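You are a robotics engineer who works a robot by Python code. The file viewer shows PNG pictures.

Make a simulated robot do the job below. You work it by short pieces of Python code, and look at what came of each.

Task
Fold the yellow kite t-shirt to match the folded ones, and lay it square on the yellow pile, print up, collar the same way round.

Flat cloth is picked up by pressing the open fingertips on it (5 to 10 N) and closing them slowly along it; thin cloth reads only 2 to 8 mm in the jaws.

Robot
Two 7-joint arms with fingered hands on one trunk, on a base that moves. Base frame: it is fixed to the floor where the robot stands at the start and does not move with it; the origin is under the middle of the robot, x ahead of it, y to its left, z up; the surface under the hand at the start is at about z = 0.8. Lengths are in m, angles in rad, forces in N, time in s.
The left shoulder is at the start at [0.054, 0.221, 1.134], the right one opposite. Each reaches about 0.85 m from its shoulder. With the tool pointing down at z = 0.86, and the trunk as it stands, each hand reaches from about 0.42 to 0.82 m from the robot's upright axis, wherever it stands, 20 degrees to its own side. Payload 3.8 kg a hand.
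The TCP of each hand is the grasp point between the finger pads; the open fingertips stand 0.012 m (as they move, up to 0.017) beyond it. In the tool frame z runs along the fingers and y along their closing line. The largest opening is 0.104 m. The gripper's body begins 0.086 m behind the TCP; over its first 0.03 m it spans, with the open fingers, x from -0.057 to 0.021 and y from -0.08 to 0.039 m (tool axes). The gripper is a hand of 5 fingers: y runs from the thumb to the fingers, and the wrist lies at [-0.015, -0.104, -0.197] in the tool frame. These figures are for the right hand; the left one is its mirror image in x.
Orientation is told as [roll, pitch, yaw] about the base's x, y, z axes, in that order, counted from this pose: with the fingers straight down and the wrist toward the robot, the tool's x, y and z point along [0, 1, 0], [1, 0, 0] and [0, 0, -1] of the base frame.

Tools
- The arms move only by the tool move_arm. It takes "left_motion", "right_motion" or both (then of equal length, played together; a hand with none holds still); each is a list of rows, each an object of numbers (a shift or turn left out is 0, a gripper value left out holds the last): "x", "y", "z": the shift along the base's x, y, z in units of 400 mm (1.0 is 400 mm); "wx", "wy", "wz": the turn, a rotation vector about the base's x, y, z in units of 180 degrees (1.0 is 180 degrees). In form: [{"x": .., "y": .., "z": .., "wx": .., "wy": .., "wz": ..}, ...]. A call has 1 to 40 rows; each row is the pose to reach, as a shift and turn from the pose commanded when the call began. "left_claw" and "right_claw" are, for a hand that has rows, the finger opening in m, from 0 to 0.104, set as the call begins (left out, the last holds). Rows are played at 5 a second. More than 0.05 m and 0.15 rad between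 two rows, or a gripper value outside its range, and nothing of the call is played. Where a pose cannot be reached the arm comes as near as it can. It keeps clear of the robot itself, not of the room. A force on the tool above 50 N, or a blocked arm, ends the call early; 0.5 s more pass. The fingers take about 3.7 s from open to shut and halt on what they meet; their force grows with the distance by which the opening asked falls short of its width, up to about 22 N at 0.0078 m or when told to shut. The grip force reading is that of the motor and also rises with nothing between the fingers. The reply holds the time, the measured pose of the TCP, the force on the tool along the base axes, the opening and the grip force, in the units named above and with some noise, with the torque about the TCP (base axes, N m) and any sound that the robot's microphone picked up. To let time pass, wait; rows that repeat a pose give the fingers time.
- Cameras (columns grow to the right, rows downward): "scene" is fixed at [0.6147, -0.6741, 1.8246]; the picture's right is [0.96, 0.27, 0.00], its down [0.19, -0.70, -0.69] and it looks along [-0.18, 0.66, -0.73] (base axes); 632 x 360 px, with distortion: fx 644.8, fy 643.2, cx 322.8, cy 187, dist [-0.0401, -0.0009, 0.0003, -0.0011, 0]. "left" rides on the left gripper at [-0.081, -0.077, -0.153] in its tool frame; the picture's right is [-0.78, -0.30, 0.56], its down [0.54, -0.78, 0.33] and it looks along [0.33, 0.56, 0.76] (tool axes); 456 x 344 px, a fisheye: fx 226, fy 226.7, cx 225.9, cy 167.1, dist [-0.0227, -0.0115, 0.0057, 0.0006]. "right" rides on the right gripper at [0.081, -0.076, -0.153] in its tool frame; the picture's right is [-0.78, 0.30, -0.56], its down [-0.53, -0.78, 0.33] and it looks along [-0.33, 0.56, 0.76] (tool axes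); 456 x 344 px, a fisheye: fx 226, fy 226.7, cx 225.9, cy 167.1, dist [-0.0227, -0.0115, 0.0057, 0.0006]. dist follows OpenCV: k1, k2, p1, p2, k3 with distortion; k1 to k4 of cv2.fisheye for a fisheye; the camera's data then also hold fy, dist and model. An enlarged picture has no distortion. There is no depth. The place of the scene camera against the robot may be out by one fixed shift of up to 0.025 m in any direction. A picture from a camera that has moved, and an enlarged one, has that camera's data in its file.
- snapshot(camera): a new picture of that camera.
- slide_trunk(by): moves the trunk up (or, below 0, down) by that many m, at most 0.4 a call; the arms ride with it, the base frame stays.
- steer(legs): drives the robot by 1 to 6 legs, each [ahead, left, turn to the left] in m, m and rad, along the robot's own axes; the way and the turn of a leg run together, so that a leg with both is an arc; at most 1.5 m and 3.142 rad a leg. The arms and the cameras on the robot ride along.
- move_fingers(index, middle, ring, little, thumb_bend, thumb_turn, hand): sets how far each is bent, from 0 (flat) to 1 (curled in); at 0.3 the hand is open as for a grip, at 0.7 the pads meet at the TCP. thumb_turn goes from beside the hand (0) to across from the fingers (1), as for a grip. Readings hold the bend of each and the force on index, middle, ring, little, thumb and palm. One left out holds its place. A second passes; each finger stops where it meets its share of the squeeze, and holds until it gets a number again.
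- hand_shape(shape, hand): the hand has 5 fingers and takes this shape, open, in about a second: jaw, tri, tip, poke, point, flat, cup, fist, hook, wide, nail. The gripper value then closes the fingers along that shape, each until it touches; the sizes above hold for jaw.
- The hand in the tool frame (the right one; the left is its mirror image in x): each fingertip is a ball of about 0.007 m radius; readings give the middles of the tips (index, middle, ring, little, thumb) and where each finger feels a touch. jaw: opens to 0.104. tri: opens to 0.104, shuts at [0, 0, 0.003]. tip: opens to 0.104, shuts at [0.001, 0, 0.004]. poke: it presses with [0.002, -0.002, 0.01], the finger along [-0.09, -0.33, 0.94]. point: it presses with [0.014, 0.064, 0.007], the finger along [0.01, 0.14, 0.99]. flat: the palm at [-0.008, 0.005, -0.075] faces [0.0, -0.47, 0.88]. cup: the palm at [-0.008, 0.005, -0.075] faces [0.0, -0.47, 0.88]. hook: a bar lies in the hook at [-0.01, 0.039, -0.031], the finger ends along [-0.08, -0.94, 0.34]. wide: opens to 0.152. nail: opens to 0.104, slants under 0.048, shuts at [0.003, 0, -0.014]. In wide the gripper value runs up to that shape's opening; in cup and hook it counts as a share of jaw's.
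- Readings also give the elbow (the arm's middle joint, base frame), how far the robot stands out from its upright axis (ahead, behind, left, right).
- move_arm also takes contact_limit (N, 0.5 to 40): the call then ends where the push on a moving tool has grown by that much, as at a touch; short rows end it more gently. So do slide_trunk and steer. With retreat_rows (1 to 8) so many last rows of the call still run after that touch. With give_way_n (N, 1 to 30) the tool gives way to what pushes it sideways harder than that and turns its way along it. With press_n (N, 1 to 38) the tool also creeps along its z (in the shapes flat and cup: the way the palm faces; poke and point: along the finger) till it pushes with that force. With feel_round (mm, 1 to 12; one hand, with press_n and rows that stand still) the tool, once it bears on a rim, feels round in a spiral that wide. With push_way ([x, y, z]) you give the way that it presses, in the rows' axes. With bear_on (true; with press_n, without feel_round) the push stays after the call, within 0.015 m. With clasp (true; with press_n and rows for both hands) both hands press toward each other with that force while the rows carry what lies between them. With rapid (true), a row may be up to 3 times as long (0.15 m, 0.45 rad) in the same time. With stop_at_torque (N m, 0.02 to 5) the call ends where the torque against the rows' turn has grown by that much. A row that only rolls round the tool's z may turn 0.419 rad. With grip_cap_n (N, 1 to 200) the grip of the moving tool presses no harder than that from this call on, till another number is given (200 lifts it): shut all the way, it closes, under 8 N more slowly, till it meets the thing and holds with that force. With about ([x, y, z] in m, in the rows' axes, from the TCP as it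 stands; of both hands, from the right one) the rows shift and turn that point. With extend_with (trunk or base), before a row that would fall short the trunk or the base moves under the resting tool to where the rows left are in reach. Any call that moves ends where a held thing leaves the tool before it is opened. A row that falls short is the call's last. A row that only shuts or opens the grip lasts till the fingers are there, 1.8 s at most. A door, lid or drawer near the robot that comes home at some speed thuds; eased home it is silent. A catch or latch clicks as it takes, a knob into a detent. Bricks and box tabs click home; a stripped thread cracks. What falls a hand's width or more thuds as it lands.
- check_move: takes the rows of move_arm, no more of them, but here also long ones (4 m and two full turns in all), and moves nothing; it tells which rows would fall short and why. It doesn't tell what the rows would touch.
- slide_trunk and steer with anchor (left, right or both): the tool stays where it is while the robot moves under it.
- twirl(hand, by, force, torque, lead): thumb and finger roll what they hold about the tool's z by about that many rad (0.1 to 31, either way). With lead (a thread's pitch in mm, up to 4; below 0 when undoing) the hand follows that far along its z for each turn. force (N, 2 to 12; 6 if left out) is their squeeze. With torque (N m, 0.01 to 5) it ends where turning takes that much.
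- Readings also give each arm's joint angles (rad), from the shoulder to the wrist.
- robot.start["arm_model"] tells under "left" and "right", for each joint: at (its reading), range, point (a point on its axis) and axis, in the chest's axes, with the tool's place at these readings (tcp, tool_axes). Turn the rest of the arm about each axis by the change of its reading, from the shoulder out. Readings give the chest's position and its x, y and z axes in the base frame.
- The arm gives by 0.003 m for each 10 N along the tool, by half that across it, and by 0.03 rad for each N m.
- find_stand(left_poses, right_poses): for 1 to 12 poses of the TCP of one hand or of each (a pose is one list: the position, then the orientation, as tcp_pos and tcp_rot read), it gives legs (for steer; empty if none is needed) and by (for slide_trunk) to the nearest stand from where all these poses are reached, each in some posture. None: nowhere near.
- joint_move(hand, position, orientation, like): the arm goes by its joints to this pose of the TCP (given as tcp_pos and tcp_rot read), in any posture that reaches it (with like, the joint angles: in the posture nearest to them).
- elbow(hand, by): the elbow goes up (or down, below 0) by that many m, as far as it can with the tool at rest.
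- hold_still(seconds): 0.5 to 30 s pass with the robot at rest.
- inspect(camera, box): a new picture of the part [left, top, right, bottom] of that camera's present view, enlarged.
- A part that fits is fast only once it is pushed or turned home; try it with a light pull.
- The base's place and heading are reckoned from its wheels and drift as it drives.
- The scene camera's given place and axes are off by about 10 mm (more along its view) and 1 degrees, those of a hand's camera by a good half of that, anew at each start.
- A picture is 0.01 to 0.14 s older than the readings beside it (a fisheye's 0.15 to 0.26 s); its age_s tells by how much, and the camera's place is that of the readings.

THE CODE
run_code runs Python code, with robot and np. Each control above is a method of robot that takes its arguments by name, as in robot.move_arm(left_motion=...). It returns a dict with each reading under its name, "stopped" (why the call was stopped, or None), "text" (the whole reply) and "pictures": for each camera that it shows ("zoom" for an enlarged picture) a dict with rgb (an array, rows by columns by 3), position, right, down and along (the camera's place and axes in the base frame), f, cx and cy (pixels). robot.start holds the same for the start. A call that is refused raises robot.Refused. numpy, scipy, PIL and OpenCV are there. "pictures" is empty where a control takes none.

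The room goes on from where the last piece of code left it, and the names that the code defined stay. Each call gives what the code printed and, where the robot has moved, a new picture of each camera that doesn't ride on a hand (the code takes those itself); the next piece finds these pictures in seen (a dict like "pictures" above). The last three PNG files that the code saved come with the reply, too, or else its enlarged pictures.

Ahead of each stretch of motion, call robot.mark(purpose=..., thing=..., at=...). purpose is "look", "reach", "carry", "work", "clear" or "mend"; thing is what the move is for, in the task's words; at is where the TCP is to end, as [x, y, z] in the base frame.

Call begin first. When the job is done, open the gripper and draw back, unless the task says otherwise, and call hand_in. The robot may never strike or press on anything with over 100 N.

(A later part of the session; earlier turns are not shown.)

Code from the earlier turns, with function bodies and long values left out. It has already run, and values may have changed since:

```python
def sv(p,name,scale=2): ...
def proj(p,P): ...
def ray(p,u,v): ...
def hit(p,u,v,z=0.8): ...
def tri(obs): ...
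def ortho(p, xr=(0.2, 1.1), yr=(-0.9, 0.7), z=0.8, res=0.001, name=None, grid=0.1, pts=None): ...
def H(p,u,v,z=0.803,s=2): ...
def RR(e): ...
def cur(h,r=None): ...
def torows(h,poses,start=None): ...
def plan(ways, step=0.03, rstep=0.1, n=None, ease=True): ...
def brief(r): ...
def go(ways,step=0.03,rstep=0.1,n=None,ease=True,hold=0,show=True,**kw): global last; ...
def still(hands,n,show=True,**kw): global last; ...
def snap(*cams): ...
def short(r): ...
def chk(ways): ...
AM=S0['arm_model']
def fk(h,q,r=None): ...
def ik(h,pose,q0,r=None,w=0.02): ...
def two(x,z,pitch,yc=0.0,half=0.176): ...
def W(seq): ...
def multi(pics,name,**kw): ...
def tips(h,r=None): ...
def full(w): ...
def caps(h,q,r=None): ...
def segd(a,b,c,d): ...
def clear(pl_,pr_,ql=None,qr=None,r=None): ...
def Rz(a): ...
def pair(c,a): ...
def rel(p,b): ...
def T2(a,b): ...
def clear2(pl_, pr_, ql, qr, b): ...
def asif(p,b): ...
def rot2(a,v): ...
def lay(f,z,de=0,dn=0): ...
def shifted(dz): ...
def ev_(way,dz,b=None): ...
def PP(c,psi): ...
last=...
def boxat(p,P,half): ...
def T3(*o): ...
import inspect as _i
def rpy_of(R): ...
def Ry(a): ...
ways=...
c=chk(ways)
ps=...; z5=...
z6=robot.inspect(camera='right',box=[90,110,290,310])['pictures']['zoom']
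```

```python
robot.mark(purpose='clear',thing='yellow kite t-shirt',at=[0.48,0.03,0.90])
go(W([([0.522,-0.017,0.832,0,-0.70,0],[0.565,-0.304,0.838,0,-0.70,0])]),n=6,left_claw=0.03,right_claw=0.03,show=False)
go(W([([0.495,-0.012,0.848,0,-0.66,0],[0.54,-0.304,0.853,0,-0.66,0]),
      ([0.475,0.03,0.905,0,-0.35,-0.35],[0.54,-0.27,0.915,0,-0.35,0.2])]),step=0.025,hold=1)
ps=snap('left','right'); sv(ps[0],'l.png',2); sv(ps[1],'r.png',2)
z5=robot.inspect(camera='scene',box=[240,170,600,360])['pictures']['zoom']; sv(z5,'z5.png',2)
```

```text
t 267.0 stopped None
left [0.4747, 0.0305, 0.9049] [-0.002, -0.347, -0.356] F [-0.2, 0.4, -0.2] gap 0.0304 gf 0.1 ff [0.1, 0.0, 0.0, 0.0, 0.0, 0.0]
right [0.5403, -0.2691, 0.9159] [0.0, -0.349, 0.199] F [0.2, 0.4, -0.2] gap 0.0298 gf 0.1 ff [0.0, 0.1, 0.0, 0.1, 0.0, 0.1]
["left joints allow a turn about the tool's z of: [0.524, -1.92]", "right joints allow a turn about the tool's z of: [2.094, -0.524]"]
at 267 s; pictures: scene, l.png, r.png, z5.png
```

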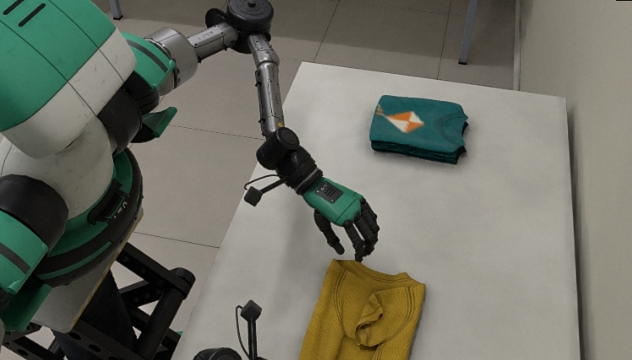

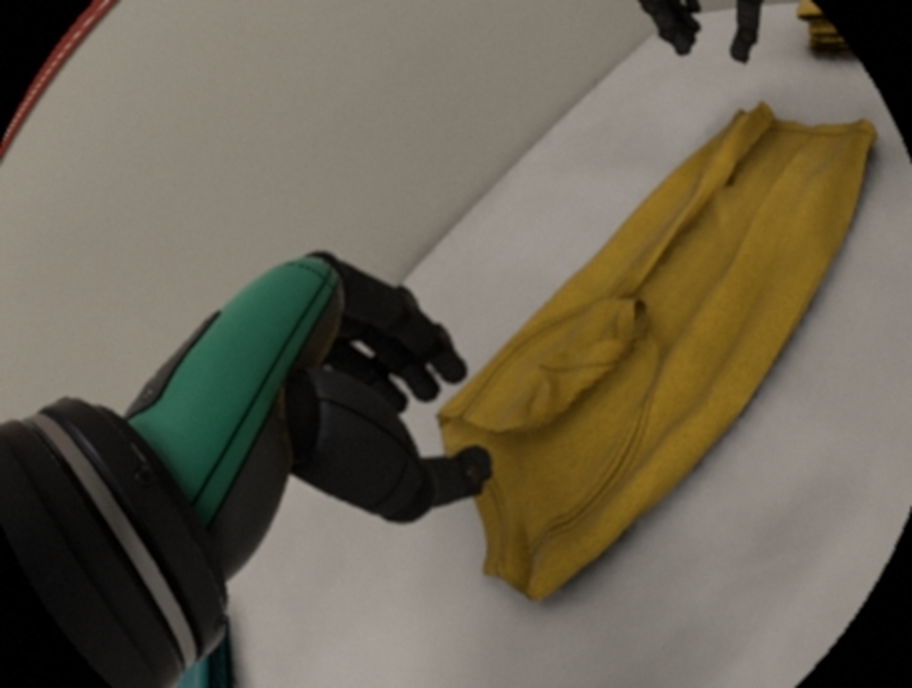

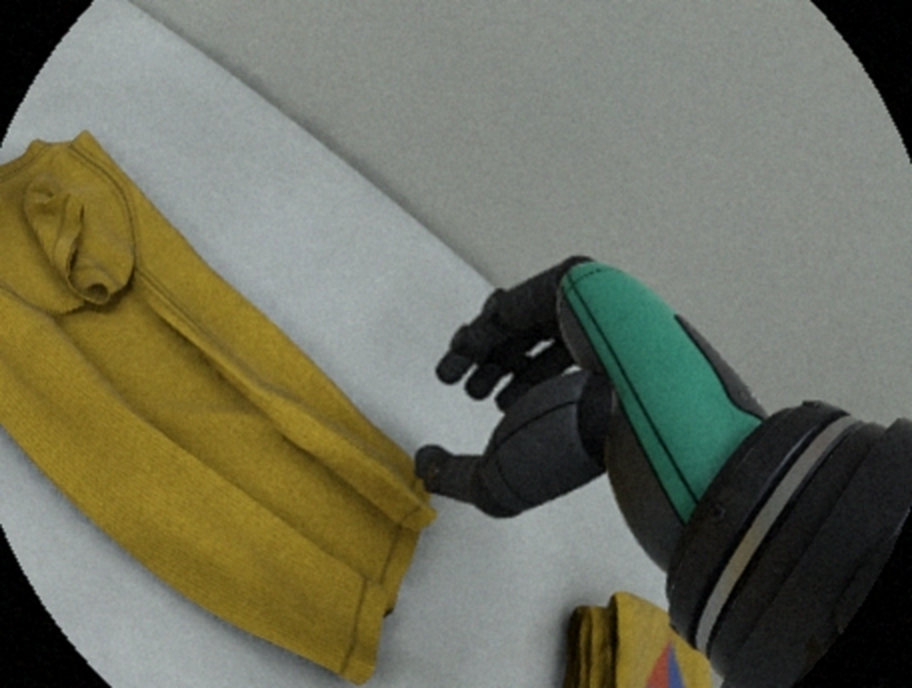

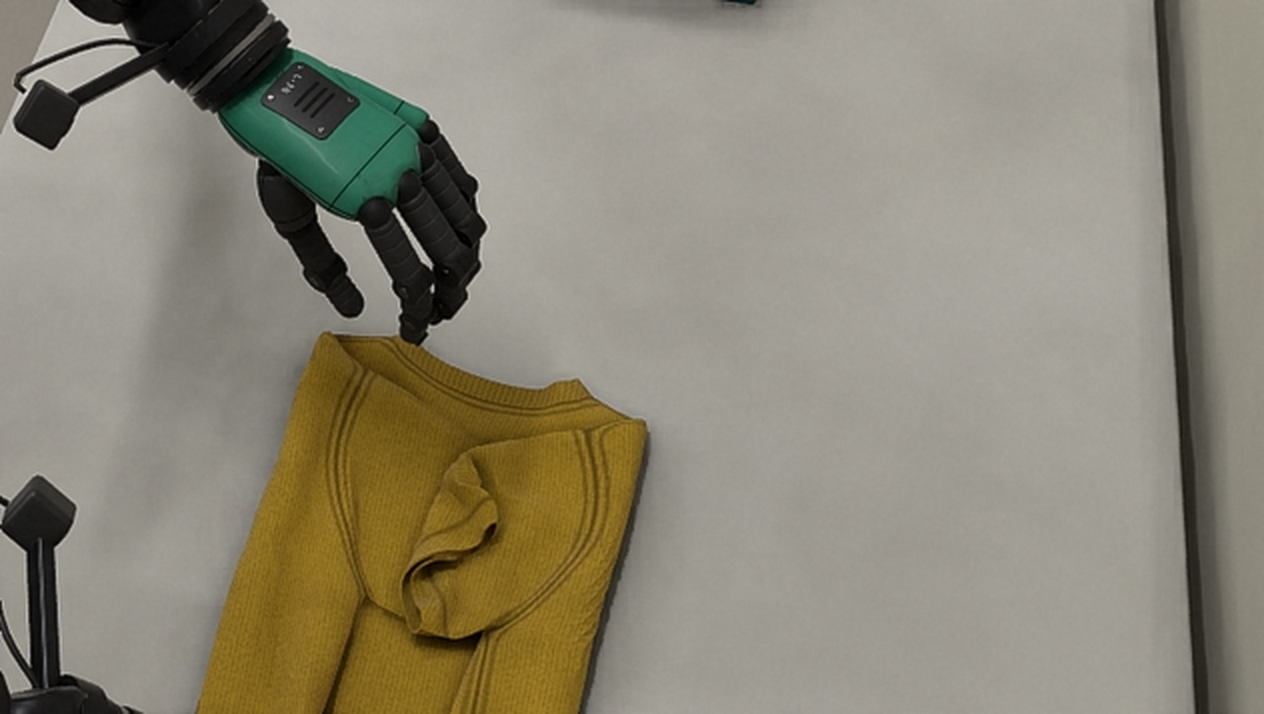

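```python
za=robot.inspect(camera='right',box=[90,150,250,344])['pictures']['zoom']; sv(za,'za.png',2)
zb=robot.inspect(camera='left',box=[230,110,360,240])['pictures']['zoom']; sv(zb,'zb.png',2)
ortho(ps[1],xr=(0.38,0.68),yr=(-0.38,0.12),z=0.813,res=0.0005,name='o2.png',grid=0.05)
print('cuff roll',T3((ps[0],634,300),(ps[1],97,292),(z5,425,570)))
print('cuff top',T3((ps[1],80,207),(z5,495,520)))
print('hem ear',T3((ps[0],763,101),(ps[1],436,517)))
print('near hem',T3((ps[0],872,122),(ps[1],362,684)))
print('far shoulder',T3((ps[0],438,415),(ps[1],86,131),(z5,646,421)))
print('near shoulder',T3((ps[0],535,600),(z5,326,332)))
```

```text
cuff roll (array([ 0.5209, -0.0843,  0.8307]), array([0.0023, 0.0052, 0.006 ]))
cuff top (array([ 0.5472, -0.037 ,  0.8359]), array([0.0048, 0.0048]))
hem ear (array([ 0.5562, -0.3239,  0.8258]), array([0.0048, 0.0048]))
near hem (array([ 0.4433, -0.3195,  0.8228]), array([0.0028, 0.0028]))
far shoulder (array([0.6121, 0.0639, 0.8107]), array([0.0046, 0.008 , 0.0055]))
near shoulder (array([0.4308, 0.0711, 0.811 ]), array([0.0022, 0.0022]))
at 267 s; pictures: za.png, zb.png, o2.png
```

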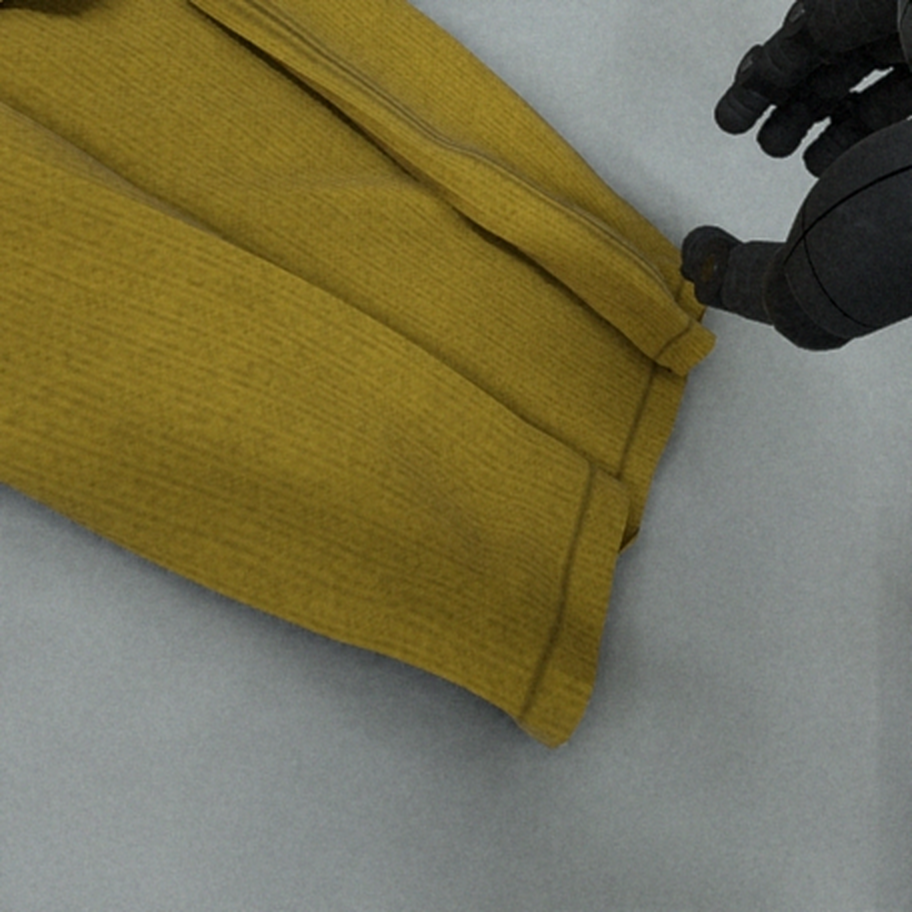

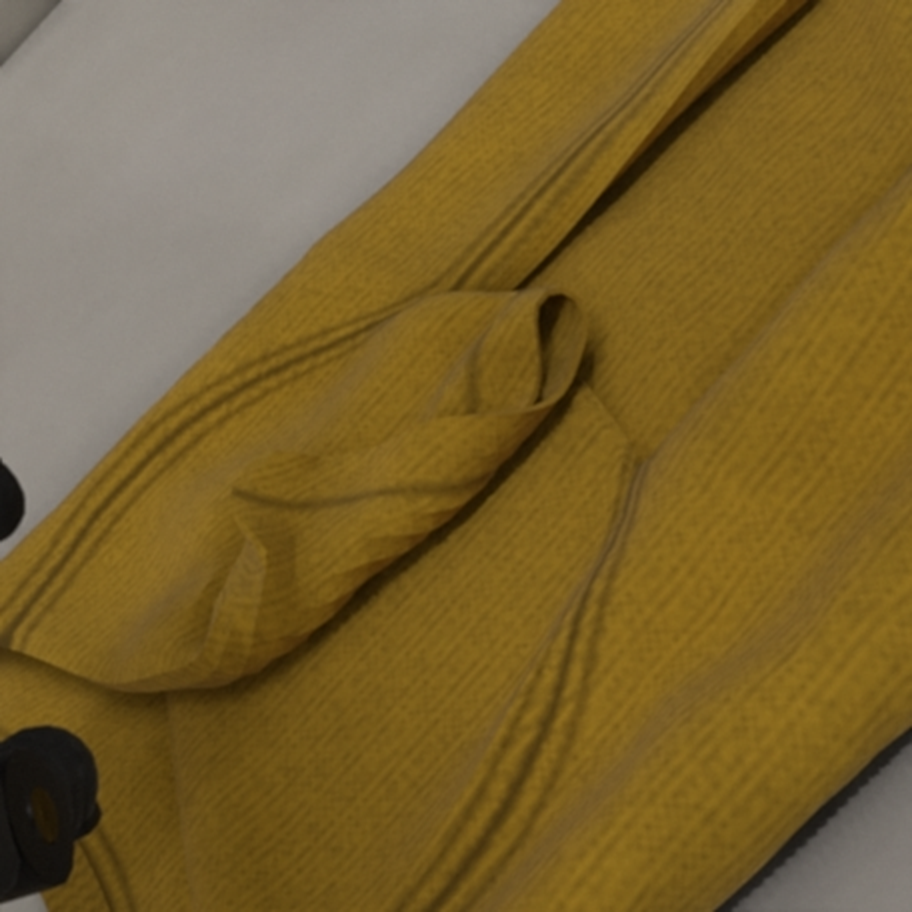

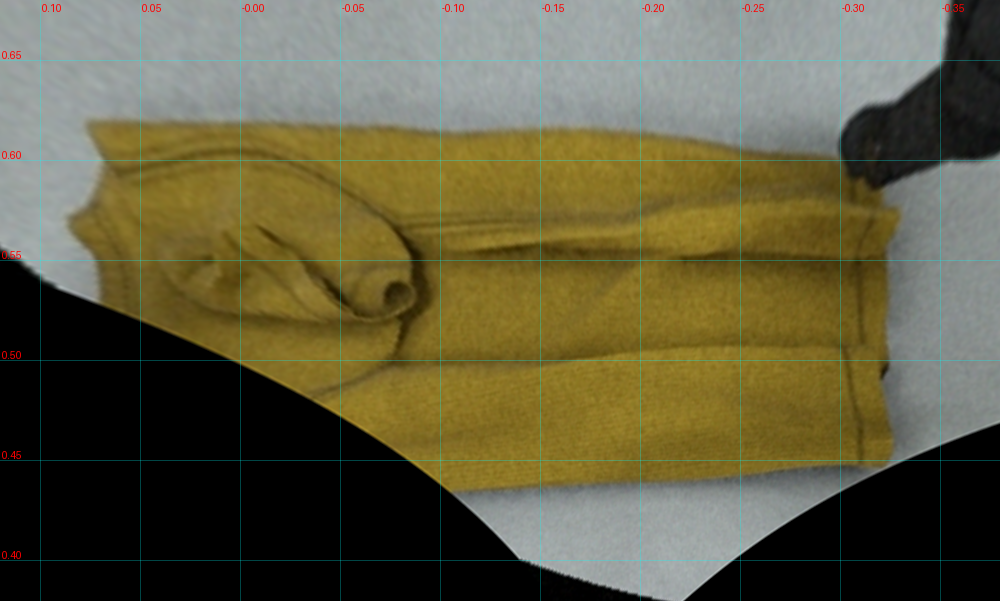

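```python
robot.mark(purpose='work',thing='yellow kite t-shirt',at=[0.46,-0.065,0.835])
ways={'left':[[0.545,-0.018,0.885,0,0.25,0],[0.564,-0.026,0.850,0,0.45,0],[0.558,-0.030,0.836,0,0.45,0],[0.51,-0.048,0.834,0,0.45,0],[0.462,-0.066,0.834,0,0.45,0],[0.445,-0.06,0.86,0,0.35,-0.1],[0.445,0.0,0.895,0,0.1,-0.6]]}
c=chk(ways); print(c['text'][:200])
if 'every row' in c['text']:
    go(ways,step=0.016,rstep=0.12,hold=0)
    ps=snap('left','right'); sv(ps[0],'l.png',2); sv(ps[1],'r.png',2)
    z5=robot.inspect(camera='scene',box=[240,170,600,360])['pictures']['zoom']; sv(z5,'z5.png',2)
```

```text
every row is in reach
every row is in reach
left fingertips at the last pose, as now bent (base frame): [[0.459, -0.017, 0.889], [0.469, -0.003, 0.889], [0.478, 0.01, 0.893], [0.49, 0.021, 0.904], [0.426, 0.013, 0.894]]
t 272.7 stopped None
left [0.4451, -0.0002, 0.895] [0.007, 0.094, -0.599] F [-0.8, 0.4, 0.3] gap 0.0304 gf 0.1 ff [0.0, 0.1, 0.0, 0.1, 0.0, 0.1]
right [0.5404, -0.2692, 0.9157] [0.0, -0.349, 0.199] F [0.0, 0.6, -0.1] gap 0.0298 gf 0.0 ff [0.0, 0.0, 0.0, 0.0, 0.0, 0.0]
["left joints allow a turn about the tool's z of: [3.491, -2.793]"]
at 273 s; pictures: scene, l.png, r.png, z5.png
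```

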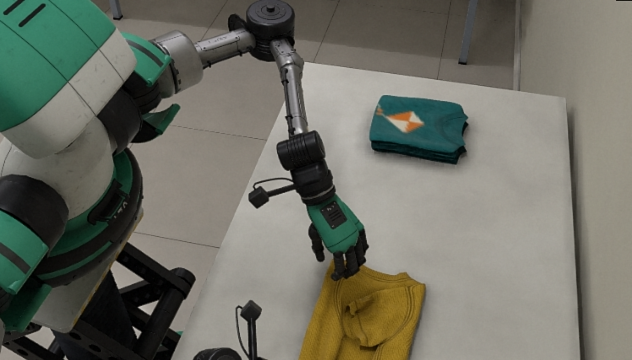

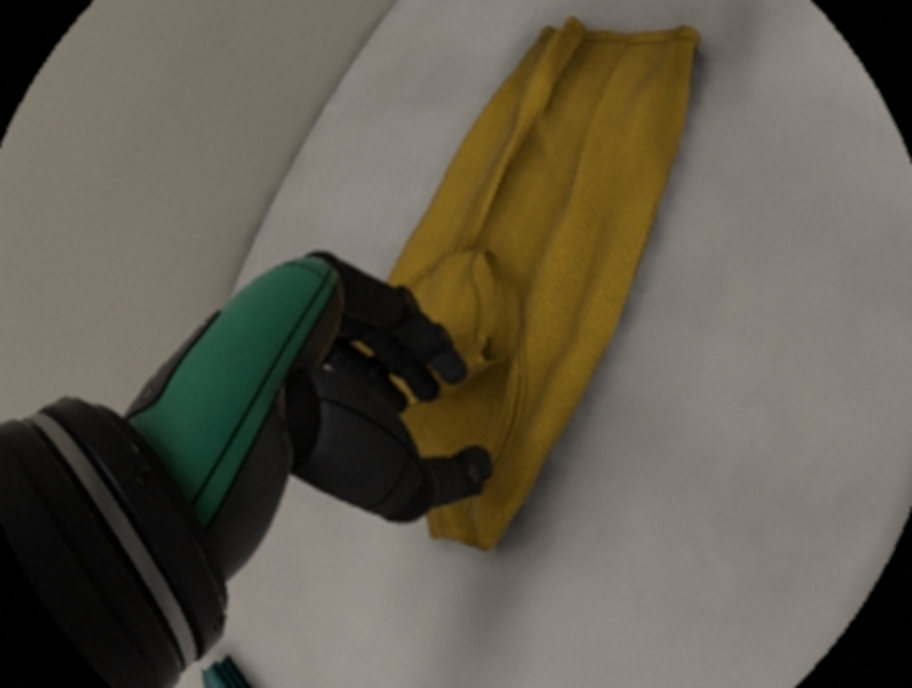

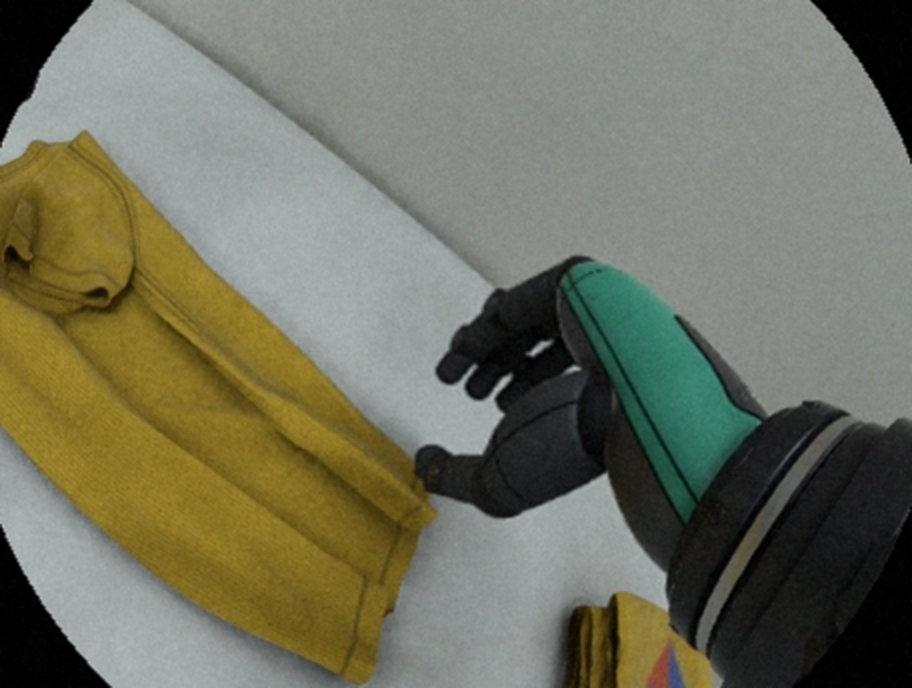

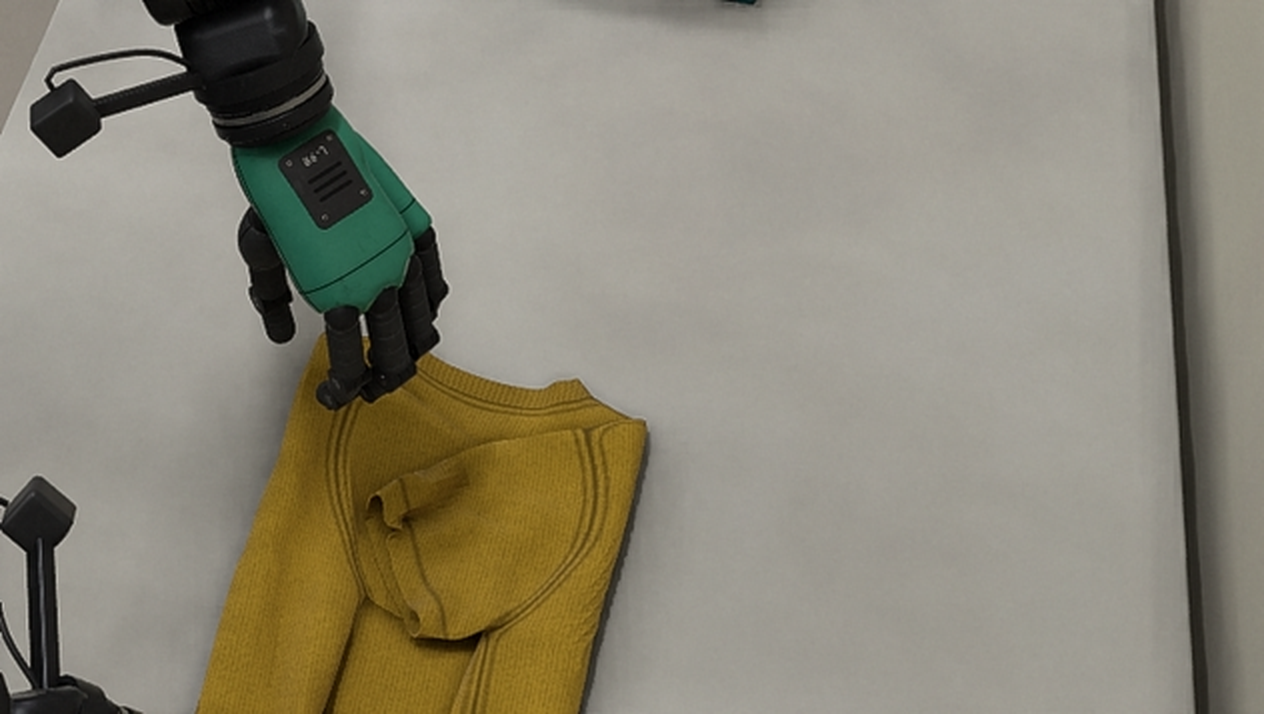

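```python
Lg=[0.447,0.066,0.812,0,0,-1.52]; Rg=[0.597,0.058,0.821,-0.13,-0.02,1.3]
app=[([0.446,0.04,0.895,0,0.04,-1.1],[0.58,-0.12,0.925,-0.05,-0.2,0.75]),([0.447,0.066,0.87,0,0,-1.52],[0.597,0.058,0.88,-0.13,-0.02,1.3])]
def halfarc(Lg,Rg,yh):
    yl1,yr1=yh+0.024,yh+0.034
    seq=[]
    for s,z in ((0.03,0.85),(0.14,0.905),(0.32,0.962),(0.50,0.985),(0.68,0.958),(0.86,0.895),(1.0,0.840)):
        k=min(1,s*1.15)
        seq.append(([Lg[0],Lg[1]+(yl1-Lg[1])*s,z,0,0.56*k,-1.52],[Rg[0],Rg[1]+(yr1-Rg[1])*s,z+0.009,-0.13*(1-k),-0.02-0.70*k,1.3+0.3*k]))
    return seq
seq=app+[(Lg,Rg)]+halfarc(Lg,Rg,-0.323)
c=chk(W(seq)); print(c['text'][:500])
for L,R_ in seq: print(np.round(L,3),np.round(R_,3),clear(L,R_))
```

```text
left hand would fall short: row 10 (row 10: joint 2 at its end (1 is at the shoulder); short by 0.005 m and 0.0 rad; the last pose is in reach with the trunk moved by -0.2 m; with extend_with the robot looks for a place from which | right hand would fall short: row 10 (row 10: the arm is stretched; short by 0.013 m and 0.0 rad; the last pose is in reach with the trunk moved by -0.1 m; with extend_with the robot looks for a place from which the rows are in rea
left hand would fall short: row 10 (row 10: joint 2 at its end (1 is at the shoulder); short by 0.005 m and 0.0 rad; the last pose is in reach with the trunk moved by -0.2 m; with extend_with the robot looks for a place from which the rows are in reach)
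right hand would fall short: row 10 (row 10: the arm is stretched; short by 0.013 m and 0.0 rad; the last pose is in reach with the trunk moved by -0.1 m; with extend_with the robot looks for a place from which the rows are in reach)
left fingert
  err 0.0 0.0 qL [ 1.62  1.16 -1.57  2.08  1.61 -0.91 -0.22] qR [ 1.56  0.7  -1.48  1.75  1.09 -0.8   0.42] [(0.121, 'palm1', 'cam'), (0.129, 'f1', 'cam'), (0.129, 'f4', 'f1')]
[ 0.446  0.04   0.895  0.     0.04  -1.1  ] [ 0.58  -0.12   0.925 -0.05  -0.2    0.75 ] (array([ 1.61984428,  1.16342473, -1.57017349,  2.07793441,  1.61456163,
       -0.91243096, -0.22498472]), array([ 1.56288252,  0.69667965, -1.47737466,  1.74766796,  1.08523126,
       -0.79704293,  0.42466978]))
  err 0.0 0.0 qL [ 1.43  1.14 -1.42  1.88  1.92 -1.06 -0.92] qR [ 1.43 -0.05 -1.23  0.91  1.3  -1.   -0.5 ] [(0.034, 'palm2', 'cam'), (0.039, 'palm1', 'cam'), (0.048, 'wrist', 'cam')]
[ 0.447  0.066  0.87   0.     0.    -1.52 ] [ 0.597  0.058  0.88  -0.13  -0.02   1.3  ] (array([ 1.43460508,  1.13509381, -1.42311909,  1.88082757,  1.92097213,
       -1.06014088, -0.92371634]), array([ 1.43002645, -0.05093611, -1.22892404,  0.91235383,  1.30047254,
       -1.00276261, -0.50053922]))
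  err 0.0 0.0 qL [ 1.33  1.1  -1.46  1.82  1.88 -0.97 -1.  ] qR [ 1.34 -0.08 -1.25  0.83  1.28 -0.91 -0.58] [(0.033, 'palm2', 'cam'), (0.038, 'palm1', 'cam'), (0.048, 'wrist', 'cam')]
[ 0.447  0.066  0.812  0.     0.    -1.52 ] [ 0.597  0.058  0.821 -0.13  -0.02   1.3  ] (array([ 1.33231492,  1.09992746, -1.45937769,  1.82272665,  1.87739082,
       -0.96572854, -0.99759238]), array([ 1.34189291, -0.0828395 , -1.24614426,  0.82619089,  1.27996964,
       -0.91291276, -0.57662106]))
  err 0.0 0.0 qL [ 1.42  1.1  -1.45  1.87  1.87 -1.03 -0.9 ] qR [ 1.38 -0.01 -1.23  0.95  1.32 -0.96 -0.54] [(0.034, 'palm2', 'cam'), (0.039, 'palm1', 'cam'), (0.049, 'wrist', 'cam')]
[ 0.447  0.055  0.85   0.     0.019 -1.52 ] [ 0.597  0.048  0.859 -0.126 -0.044  1.31 ] (array([ 1.4151327 ,  1.09509615, -1.44963914,  1.87240322,  1.86723326,
       -1.02659975, -0.89574246]), array([ 1.38418743, -0.0057781 , -1.23476141,  0.94575961,  1.31640682,
       -0.95879911, -0.53845436]))
  err 0.0 0.0 qL [ 1.55  0.98 -1.43  1.91  1.81 -1.14 -0.66] qR [ 1.4   0.17 -1.16  1.14  1.42 -1.01 -0.58] [(0.036, 'palm2', 'cam'), (0.041, 'palm1', 'cam'), (0.051, 'palm2', 'palm1')]
[ 0.447  0.015  0.905  0.     0.09  -1.52 ] [ 0.597  0.009  0.914 -0.109 -0.133  1.348] (array([ 1.5463777 ,  0.98250714, -1.42992594,  1.90968747,  1.80563586,
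       -1.14233234, -0.66475535]), array([ 1.40049517,  0.16633428, -1.15689356,  1.14011212,  1.42403277,
       -1.01101534, -0.57753657]))
  err 0.0 0.0 qL [ 1.69  0.73 -1.41  1.84  1.75 -1.31 -0.41] qR [ 1.35  0.34 -0.97  1.27  1.6  -1.1  -0.74] [(0.039, 'palm2', 'cam'), (0.046, 'palm1', 'cam'), (0.053, 'palm2', 'palm1')]
[ 0.447 -0.051  0.962  0.     0.206 -1.52 ] [ 0.597 -0.053  0.971 -0.082 -0.278  1.41 ] (array([ 1.68830828,  0.7254597 , -1.40923639,  1.83923931,  1.7536625 ,
       -1.30539151, -0.41404953]), array([ 1.35040656,  0.34179065, -0.96921352,  1.26903001,  1.59535741,
       -1.10431366, -0.73778409]))
  err 0.0 0.0 qL [ 1.77  0.44 -1.42  1.67  1.72 -1.42 -0.28] qR [ 1.25  0.43 -0.76  1.26  1.75 -1.23 -0.94] [(0.044, 'palm2', 'cam'), (0.053, 'palm1', 'cam'), (0.055, 'palm2', 'palm1')]
[ 0.447 -0.116  0.985  0.     0.322 -1.52 ] [ 0.597 -0.116  0.994 -0.055 -0.422  1.473] (array([ 1.76886063,  0.4434425 , -1.42362723,  1.67271532,  1.71543593,
       -1.41975751, -0.27793145]), array([ 1.24973937,  0.43049927, -0.75868254,  1.26478624,  1.75062026,
       -1.22940858, -0.93979706]))
  err 0.0 0.0 qL [ 1.76  0.16 -1.48  1.45  1.64 -1.47 -0.23] qR [ 1.82  0.66 -1.93  1.13 -0.07  1.03  1.48] [(0.05, 'palm2', 'cam'), (0.059, 'palm2', 'palm1'), (0.061, 'palm1', 'cam')]
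[ 0.447 -0.182  0.958  0.     0.438 -1.52 ] [ 0.597 -0.178  0.967 -0.028 -0.567  1.535] (array([ 1.76255052,  0.15843334, -1.48259107,  1.44557594,  1.64141375,
       -1.46566632, -0.22528684]), array([ 1.82448122,  0.65752563, -1.93327823,  1.13204576, -0.07429357,
        1.03276419,  1.47510024]))
  err 0.0 0.0 qL [ 1.67 -0.17 -1.56  1.09  1.54 -1.48 -0.26] qR [ 1.57  0.58 -1.83  0.73  0.01  1.4   1.27] [(0.057, 'palm2', 'cam'), (0.064, 'palm2', 'palm1'), (0.069, 'f4', 'cam')]
[ 0.447 -0.248  0.895  0.     0.554 -1.52 ] [ 5.970e-01 -2.400e-01  9.040e-01 -1.000e-03 -7.120e-01  1.597e+00] (array([ 1.67333309, -0.16629245, -1.55582401,  1.08697161,  1.53772611,
       -1.47845481, -0.26323654]), array([ 1.56751502,  0.58221971, -1.83126396,  0.73049562,  0.00519116,
        1.40180968,  1.26568065]))
  err 0.003 0.003 qL [ 1.55 -0.38 -1.57  0.78  1.44 -1.4  -0.35] qR [ 1.41  0.39 -1.85  0.22  0.06  1.68  1.16] [(0.032, 'cam', 'upper'), (0.044, 'stalk', 'upper'), (0.045, 'cam', 'fore')]
[ 0.447 -0.299  0.84   0.     0.56  -1.52 ] [ 0.597 -0.289  0.849 -0.    -0.72   1.6  ] (array([ 1.55358435, -0.38143   , -1.57182252,  0.78448444,  1.44039223,
       -1.4036293 , -0.34666848]), array([ 1.41229422,  0.38938211, -1.85426137,  0.21873843,  0.06077476,
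        1.68441844,  1.1571988 ]))
at 273 s; pictures: scene
```

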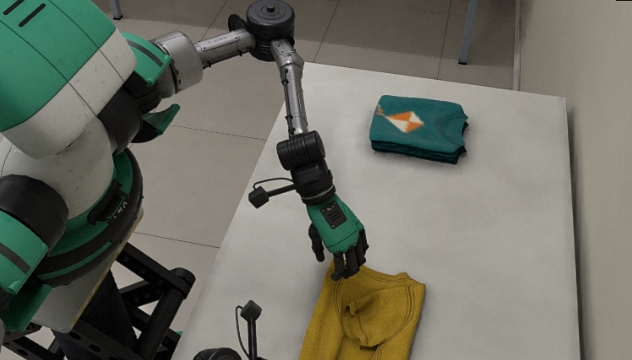

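```python
am=robot.start['arm_model']
for h in ('left','right'):
    J=am[h]['joints'] if 'joints' in am[h] else am[h]
    try: print(h,[np.round(j['range'],2).tolist() for j in J])
    except Exception as e: print(type(J),J.keys() if hasattr(J,'keys') else '')
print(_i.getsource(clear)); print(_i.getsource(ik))
def halfarc(Lg,Rg,yh,pl=0.56,pr=-0.72,yr=1.6):
    yl1,yr1=yh+0.024,yh+0.034
    seq=[]
    for s,z in ((0.03,0.85),(0.14,0.905),(0.32,0.962),(0.50,0.985),(0.68,0.958),(0.86,0.895),(1.0,0.840)):
        k=min(1,s*1.15)
        seq.append(([Lg[0],Lg[1]+(yl1-Lg[1])*s,z,0,pl*k,-1.52],[Rg[0],Rg[1]+(yr1-Rg[1])*s,z+0.009,-0.13*(1-k),-0.02+(pr+0.02)*k,1.3+(yr-1.3)*k]))
    return seq
for pl,pr,yr in ((0.5,-0.6,1.5),(0.45,-0.6,1.4),(0.45,-0.7,1.35),(0.4,-0.5,1.5)):
    seq=app+[(Lg,Rg)]+halfarc(Lg,Rg,-0.323,pl,pr,yr)
    c=chk(W(seq)); print(pl,pr,yr,c['text'][:60].replace('\n',' '))
    clear(*seq[-1]); clear(*seq[-2])
```

```text
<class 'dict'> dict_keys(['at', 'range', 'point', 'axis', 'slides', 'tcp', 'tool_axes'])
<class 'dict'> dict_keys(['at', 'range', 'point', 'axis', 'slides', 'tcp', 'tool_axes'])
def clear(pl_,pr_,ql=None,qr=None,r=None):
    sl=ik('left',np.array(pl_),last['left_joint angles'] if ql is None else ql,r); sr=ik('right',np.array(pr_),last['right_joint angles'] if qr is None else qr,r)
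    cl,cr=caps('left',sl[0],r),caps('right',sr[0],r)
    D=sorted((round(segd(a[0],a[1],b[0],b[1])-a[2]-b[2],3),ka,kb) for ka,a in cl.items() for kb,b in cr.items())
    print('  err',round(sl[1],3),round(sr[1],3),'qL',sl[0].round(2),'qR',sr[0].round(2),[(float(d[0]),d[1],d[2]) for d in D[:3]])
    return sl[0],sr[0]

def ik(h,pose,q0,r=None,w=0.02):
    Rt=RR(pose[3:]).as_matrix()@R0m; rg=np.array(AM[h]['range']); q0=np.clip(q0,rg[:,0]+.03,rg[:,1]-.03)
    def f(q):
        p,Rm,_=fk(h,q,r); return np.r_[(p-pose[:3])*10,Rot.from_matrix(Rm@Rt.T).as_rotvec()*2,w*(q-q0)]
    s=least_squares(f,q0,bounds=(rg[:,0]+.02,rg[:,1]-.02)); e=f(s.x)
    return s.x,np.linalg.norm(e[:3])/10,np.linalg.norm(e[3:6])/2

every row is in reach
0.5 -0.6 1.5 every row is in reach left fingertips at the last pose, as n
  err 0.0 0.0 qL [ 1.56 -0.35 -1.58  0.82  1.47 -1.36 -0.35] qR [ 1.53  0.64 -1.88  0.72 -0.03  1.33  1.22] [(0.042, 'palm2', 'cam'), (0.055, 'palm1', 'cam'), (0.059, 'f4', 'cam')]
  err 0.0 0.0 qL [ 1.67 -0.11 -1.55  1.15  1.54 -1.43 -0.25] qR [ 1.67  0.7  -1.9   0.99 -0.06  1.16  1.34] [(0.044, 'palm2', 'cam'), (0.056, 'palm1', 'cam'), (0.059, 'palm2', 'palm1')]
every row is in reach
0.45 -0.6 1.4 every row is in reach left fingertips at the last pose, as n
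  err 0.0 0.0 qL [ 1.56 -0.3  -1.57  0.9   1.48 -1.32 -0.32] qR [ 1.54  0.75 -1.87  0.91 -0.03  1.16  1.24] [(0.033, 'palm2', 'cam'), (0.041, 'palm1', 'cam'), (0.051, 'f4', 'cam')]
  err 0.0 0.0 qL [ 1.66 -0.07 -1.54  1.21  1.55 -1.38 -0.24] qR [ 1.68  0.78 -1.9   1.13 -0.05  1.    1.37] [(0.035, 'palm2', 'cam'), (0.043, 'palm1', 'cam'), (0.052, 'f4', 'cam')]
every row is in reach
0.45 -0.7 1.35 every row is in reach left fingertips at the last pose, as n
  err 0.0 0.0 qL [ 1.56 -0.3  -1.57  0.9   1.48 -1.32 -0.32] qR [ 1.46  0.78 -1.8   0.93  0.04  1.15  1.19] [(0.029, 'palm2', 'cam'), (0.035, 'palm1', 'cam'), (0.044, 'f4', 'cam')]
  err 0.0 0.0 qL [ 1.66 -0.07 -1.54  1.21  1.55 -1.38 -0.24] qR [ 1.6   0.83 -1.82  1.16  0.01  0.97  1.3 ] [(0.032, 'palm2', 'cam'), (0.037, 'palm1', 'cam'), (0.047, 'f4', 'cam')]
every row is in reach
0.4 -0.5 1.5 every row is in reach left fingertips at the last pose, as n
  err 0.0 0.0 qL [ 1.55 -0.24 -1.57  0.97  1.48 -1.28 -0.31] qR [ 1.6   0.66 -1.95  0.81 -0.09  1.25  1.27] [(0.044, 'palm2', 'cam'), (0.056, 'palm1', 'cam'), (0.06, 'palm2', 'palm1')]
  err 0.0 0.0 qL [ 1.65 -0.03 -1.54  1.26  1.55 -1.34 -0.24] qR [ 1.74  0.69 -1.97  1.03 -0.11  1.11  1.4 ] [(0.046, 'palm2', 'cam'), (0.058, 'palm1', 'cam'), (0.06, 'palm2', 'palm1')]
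at 273 s; pictures: scene
```

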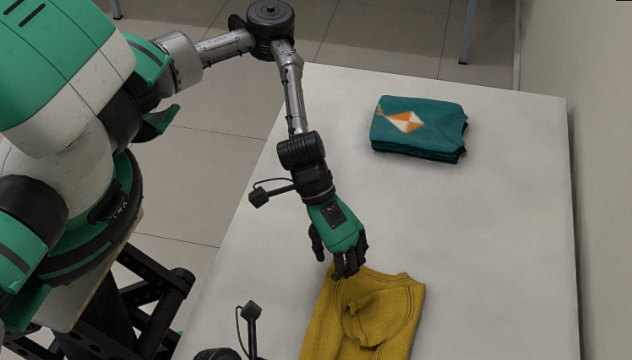

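```python
print(np.round(AM['right']['range'],2).tolist()); print(last['right_joint angles'])
robot.mark(purpose='reach',thing='yellow kite t-shirt',at=[0.447,0.066,0.812])
go(W([([0.446,0.04,0.895,0,0.04,-1.1],[0.58,-0.12,0.925,-0.05,-0.12,0.7]),([0.447,0.066,0.858,0,0,-1.52],[0.597,0.058,0.868,-0.13,-0.02,1.3])]),step=0.035,rstep=0.12,hold=1)
print(last['right_joint angles'])
ps=snap('left','right'); sv(ps[0],'l.png',2); sv(ps[1],'r.png',2)
multi(ps,'m.png',xr=(0.38,0.68),yr=(-0.06,0.14),z=0.808,res=0.0004,grid=0.02)
```

```text
[[-1.15, 2.97], [-0.4, 2.57], [-2.57, 2.57], [0.03, 2.51], [-2.86, 2.86], [-2.01, 2.01], [-3.0, 3.0]]
[1.445, 1.166, -1.491, 2.187, 0.487, -0.909, 1.178]
t 275.5 stopped None
left [0.4465, 0.0657, 0.8574] [-0.004, 0.007, -1.517] F [-0.2, 0.2, 0.3] gap 0.0304 gf 0.1 ff [0.1, 0.0, 0.0, 0.0, 0.0, 0.1]
right [0.5964, 0.0582, 0.8668] [-0.126, -0.019, 1.3] F [0.0, 0.6, -0.1] gap 0.0298 gf 0.1 ff [0.0, 0.0, 0.0, 0.1, 0.1, 0.0]
["left joints allow a turn about the tool's z of: [1.571, -3.316]", "right joints allow a turn about the tool's z of: [1.396, -0.349]"]
[1.532, -0.03, -1.477, 0.895, 1.541, -0.873, -0.494]
at 276 s; pictures: scene, l.png, r.png, m.png
```

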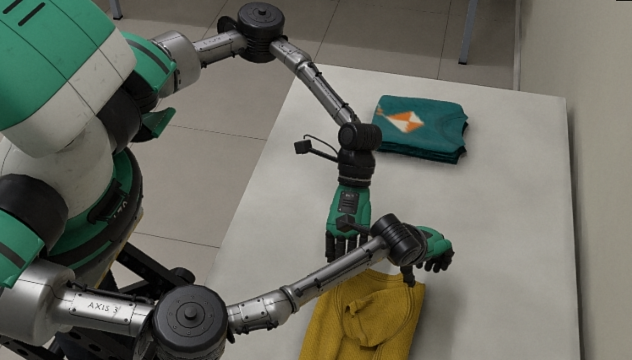

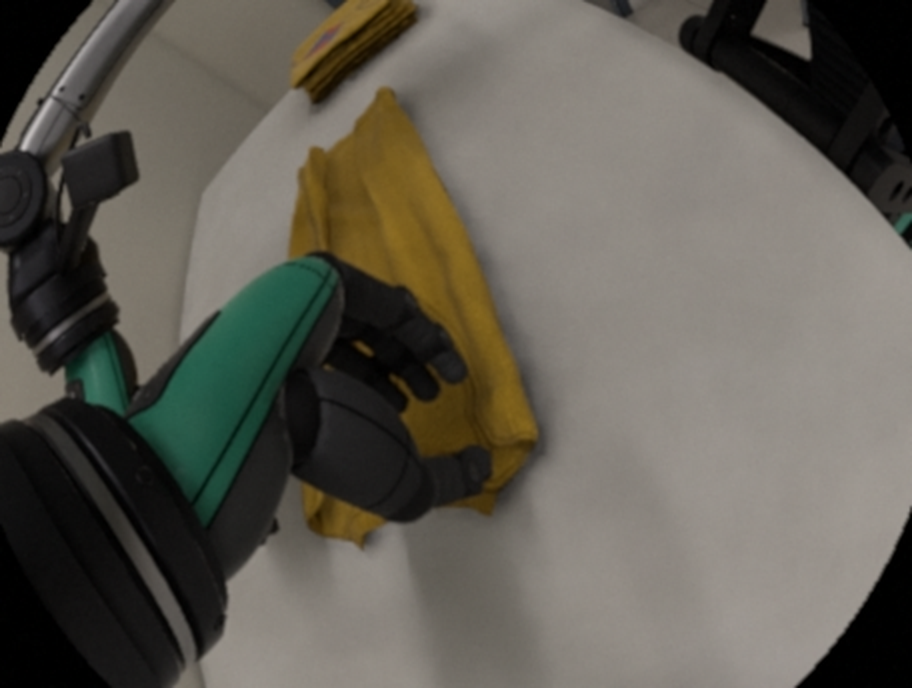

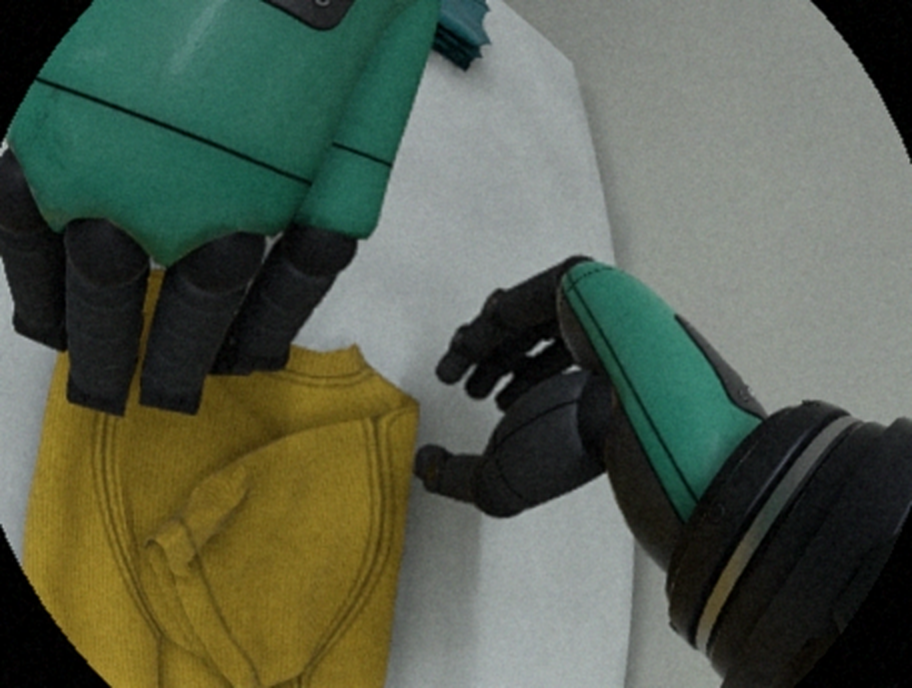

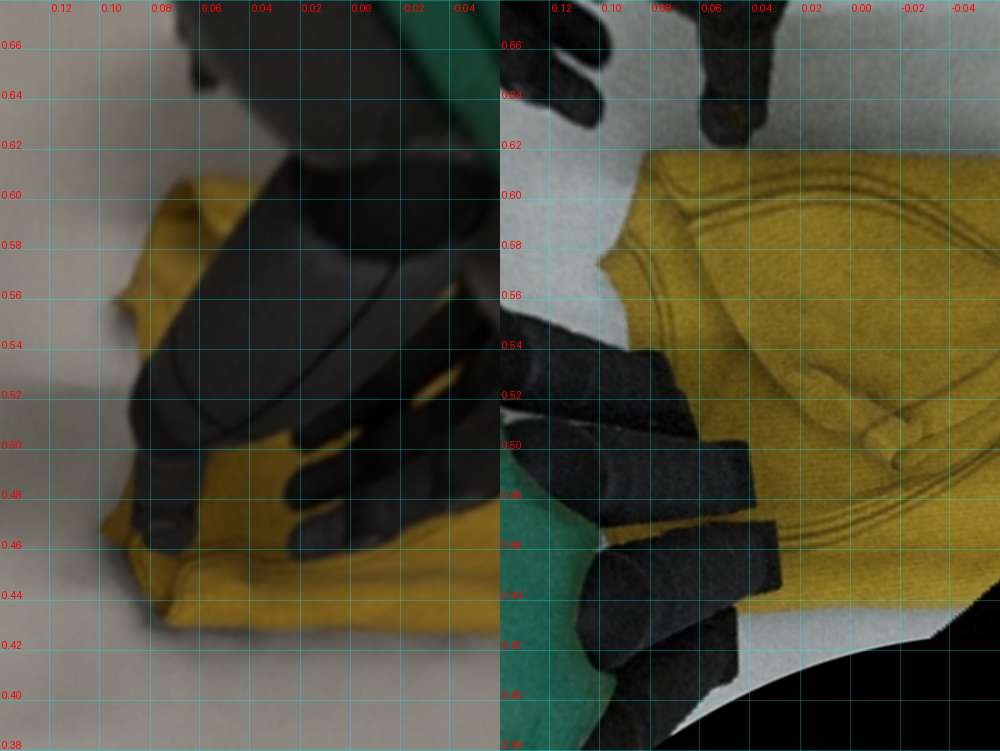

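```python
Lg=[0.447,0.068,0.813,0,0,-1.52]; Rg=[0.597,0.065,0.823,-0.13,-0.02,1.3]
go(W([(Lg,Rg)]),step=0.016,show=False)
still(['left','right'],5,press_n=6)
print(np.round(tips('left'),3)); print(np.round(tips('right'),3))
ps=snap('left','right'); sv(ps[0],'l.png',2); sv(ps[1],'r.png',2)
```

```text
t 278.3 stopped None
left [0.4471, 0.0674, 0.8093] [0.002, -0.005, -1.518] F [0.4, 0.8, 5.9] gap 0.0315 gf 0.0 ff [0.0, 0.0, 0.0, 0.1, 0.0, 0.0]
right [0.5977, 0.0645, 0.8185] [-0.127, -0.021, 1.297] F [-0.9, 0.0, 6.0] gap 0.0304 gf 0.0 ff [0.0, 0.1, 0.0, 0.0, 0.1, 0.0]
["left joints allow a turn about the tool's z of: [1.571, -3.316]", "right joints allow a turn about the tool's z of: [1.396, -0.175]"]
[[0.442 0.045 0.806]
 [0.459 0.046 0.807]
 [0.476 0.047 0.81 ]
 [0.491 0.046 0.821]
 [0.446 0.091 0.806]]
[[0.598 0.087 0.814]
 [0.615 0.084 0.817]
 [0.632 0.079 0.823]
 [0.643 0.077 0.836]
 [0.592 0.043 0.815]]
at 278 s; pictures: scene, l.png, r.png
```

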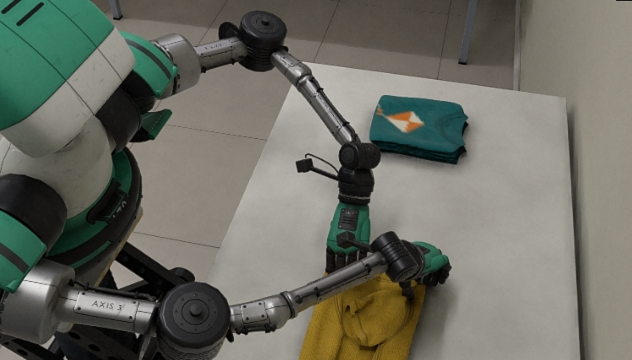

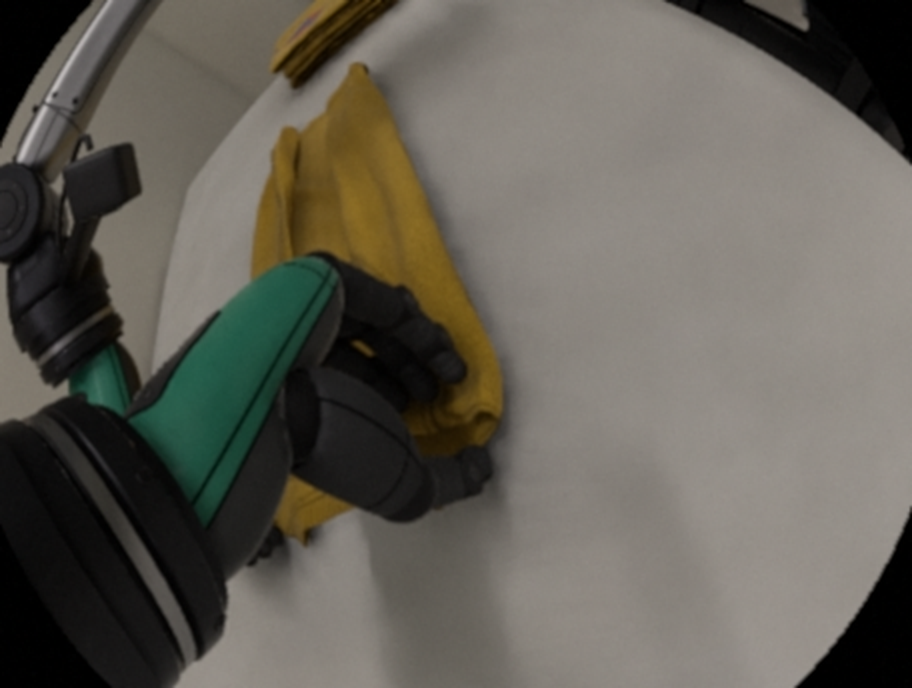

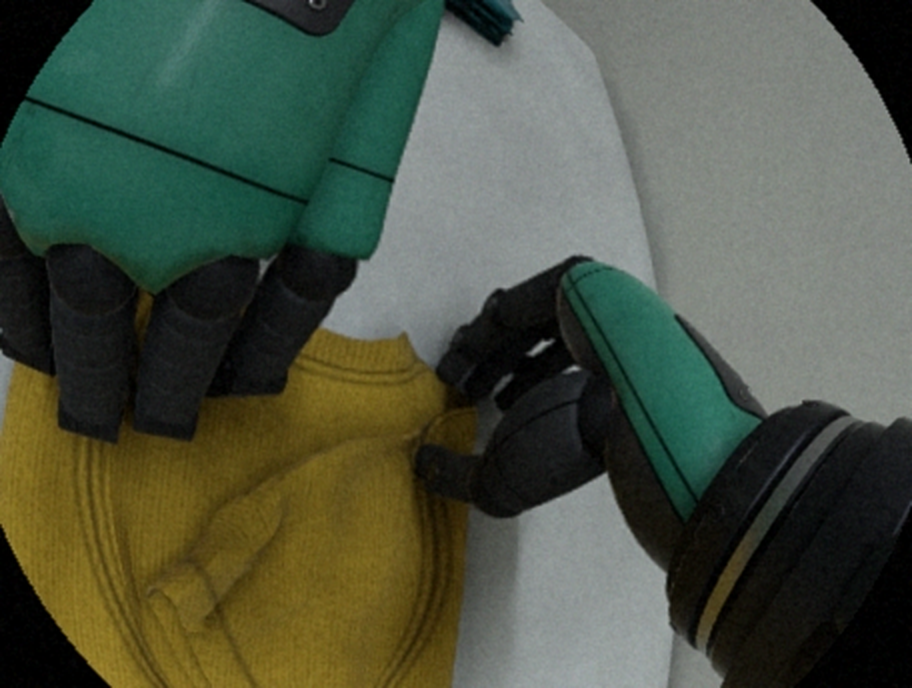

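```python
still(['left','right'],9,press_n=6,left_claw=0,right_claw=0)
ps=snap('left','right'); sv(ps[0],'l.png',2); sv(ps[1],'r.png',2)
```

```text
t 282.1 stopped None
left [0.4469, 0.0676, 0.8105] [0.002, -0.003, -1.52] F [-0.5, 1.3, 6.3] gap 0.0 gf 21.9 ff [0.1, 0.0, 0.0, 0.1, 0.0, 0.0]
right [0.5976, 0.0645, 0.8188] [-0.129, -0.023, 1.297] F [-1.7, -0.7, 5.7] gap 0.0 gf 22.3 ff [0.0, 0.1, 0.1, 0.0, 0.0, 0.0]
["left joints allow a turn about the tool's z of: [1.571, -3.316]", "right joints allow a turn about the tool's z of: [1.396, -0.175]"]
at 282 s; pictures: scene, l.png, r.png
```

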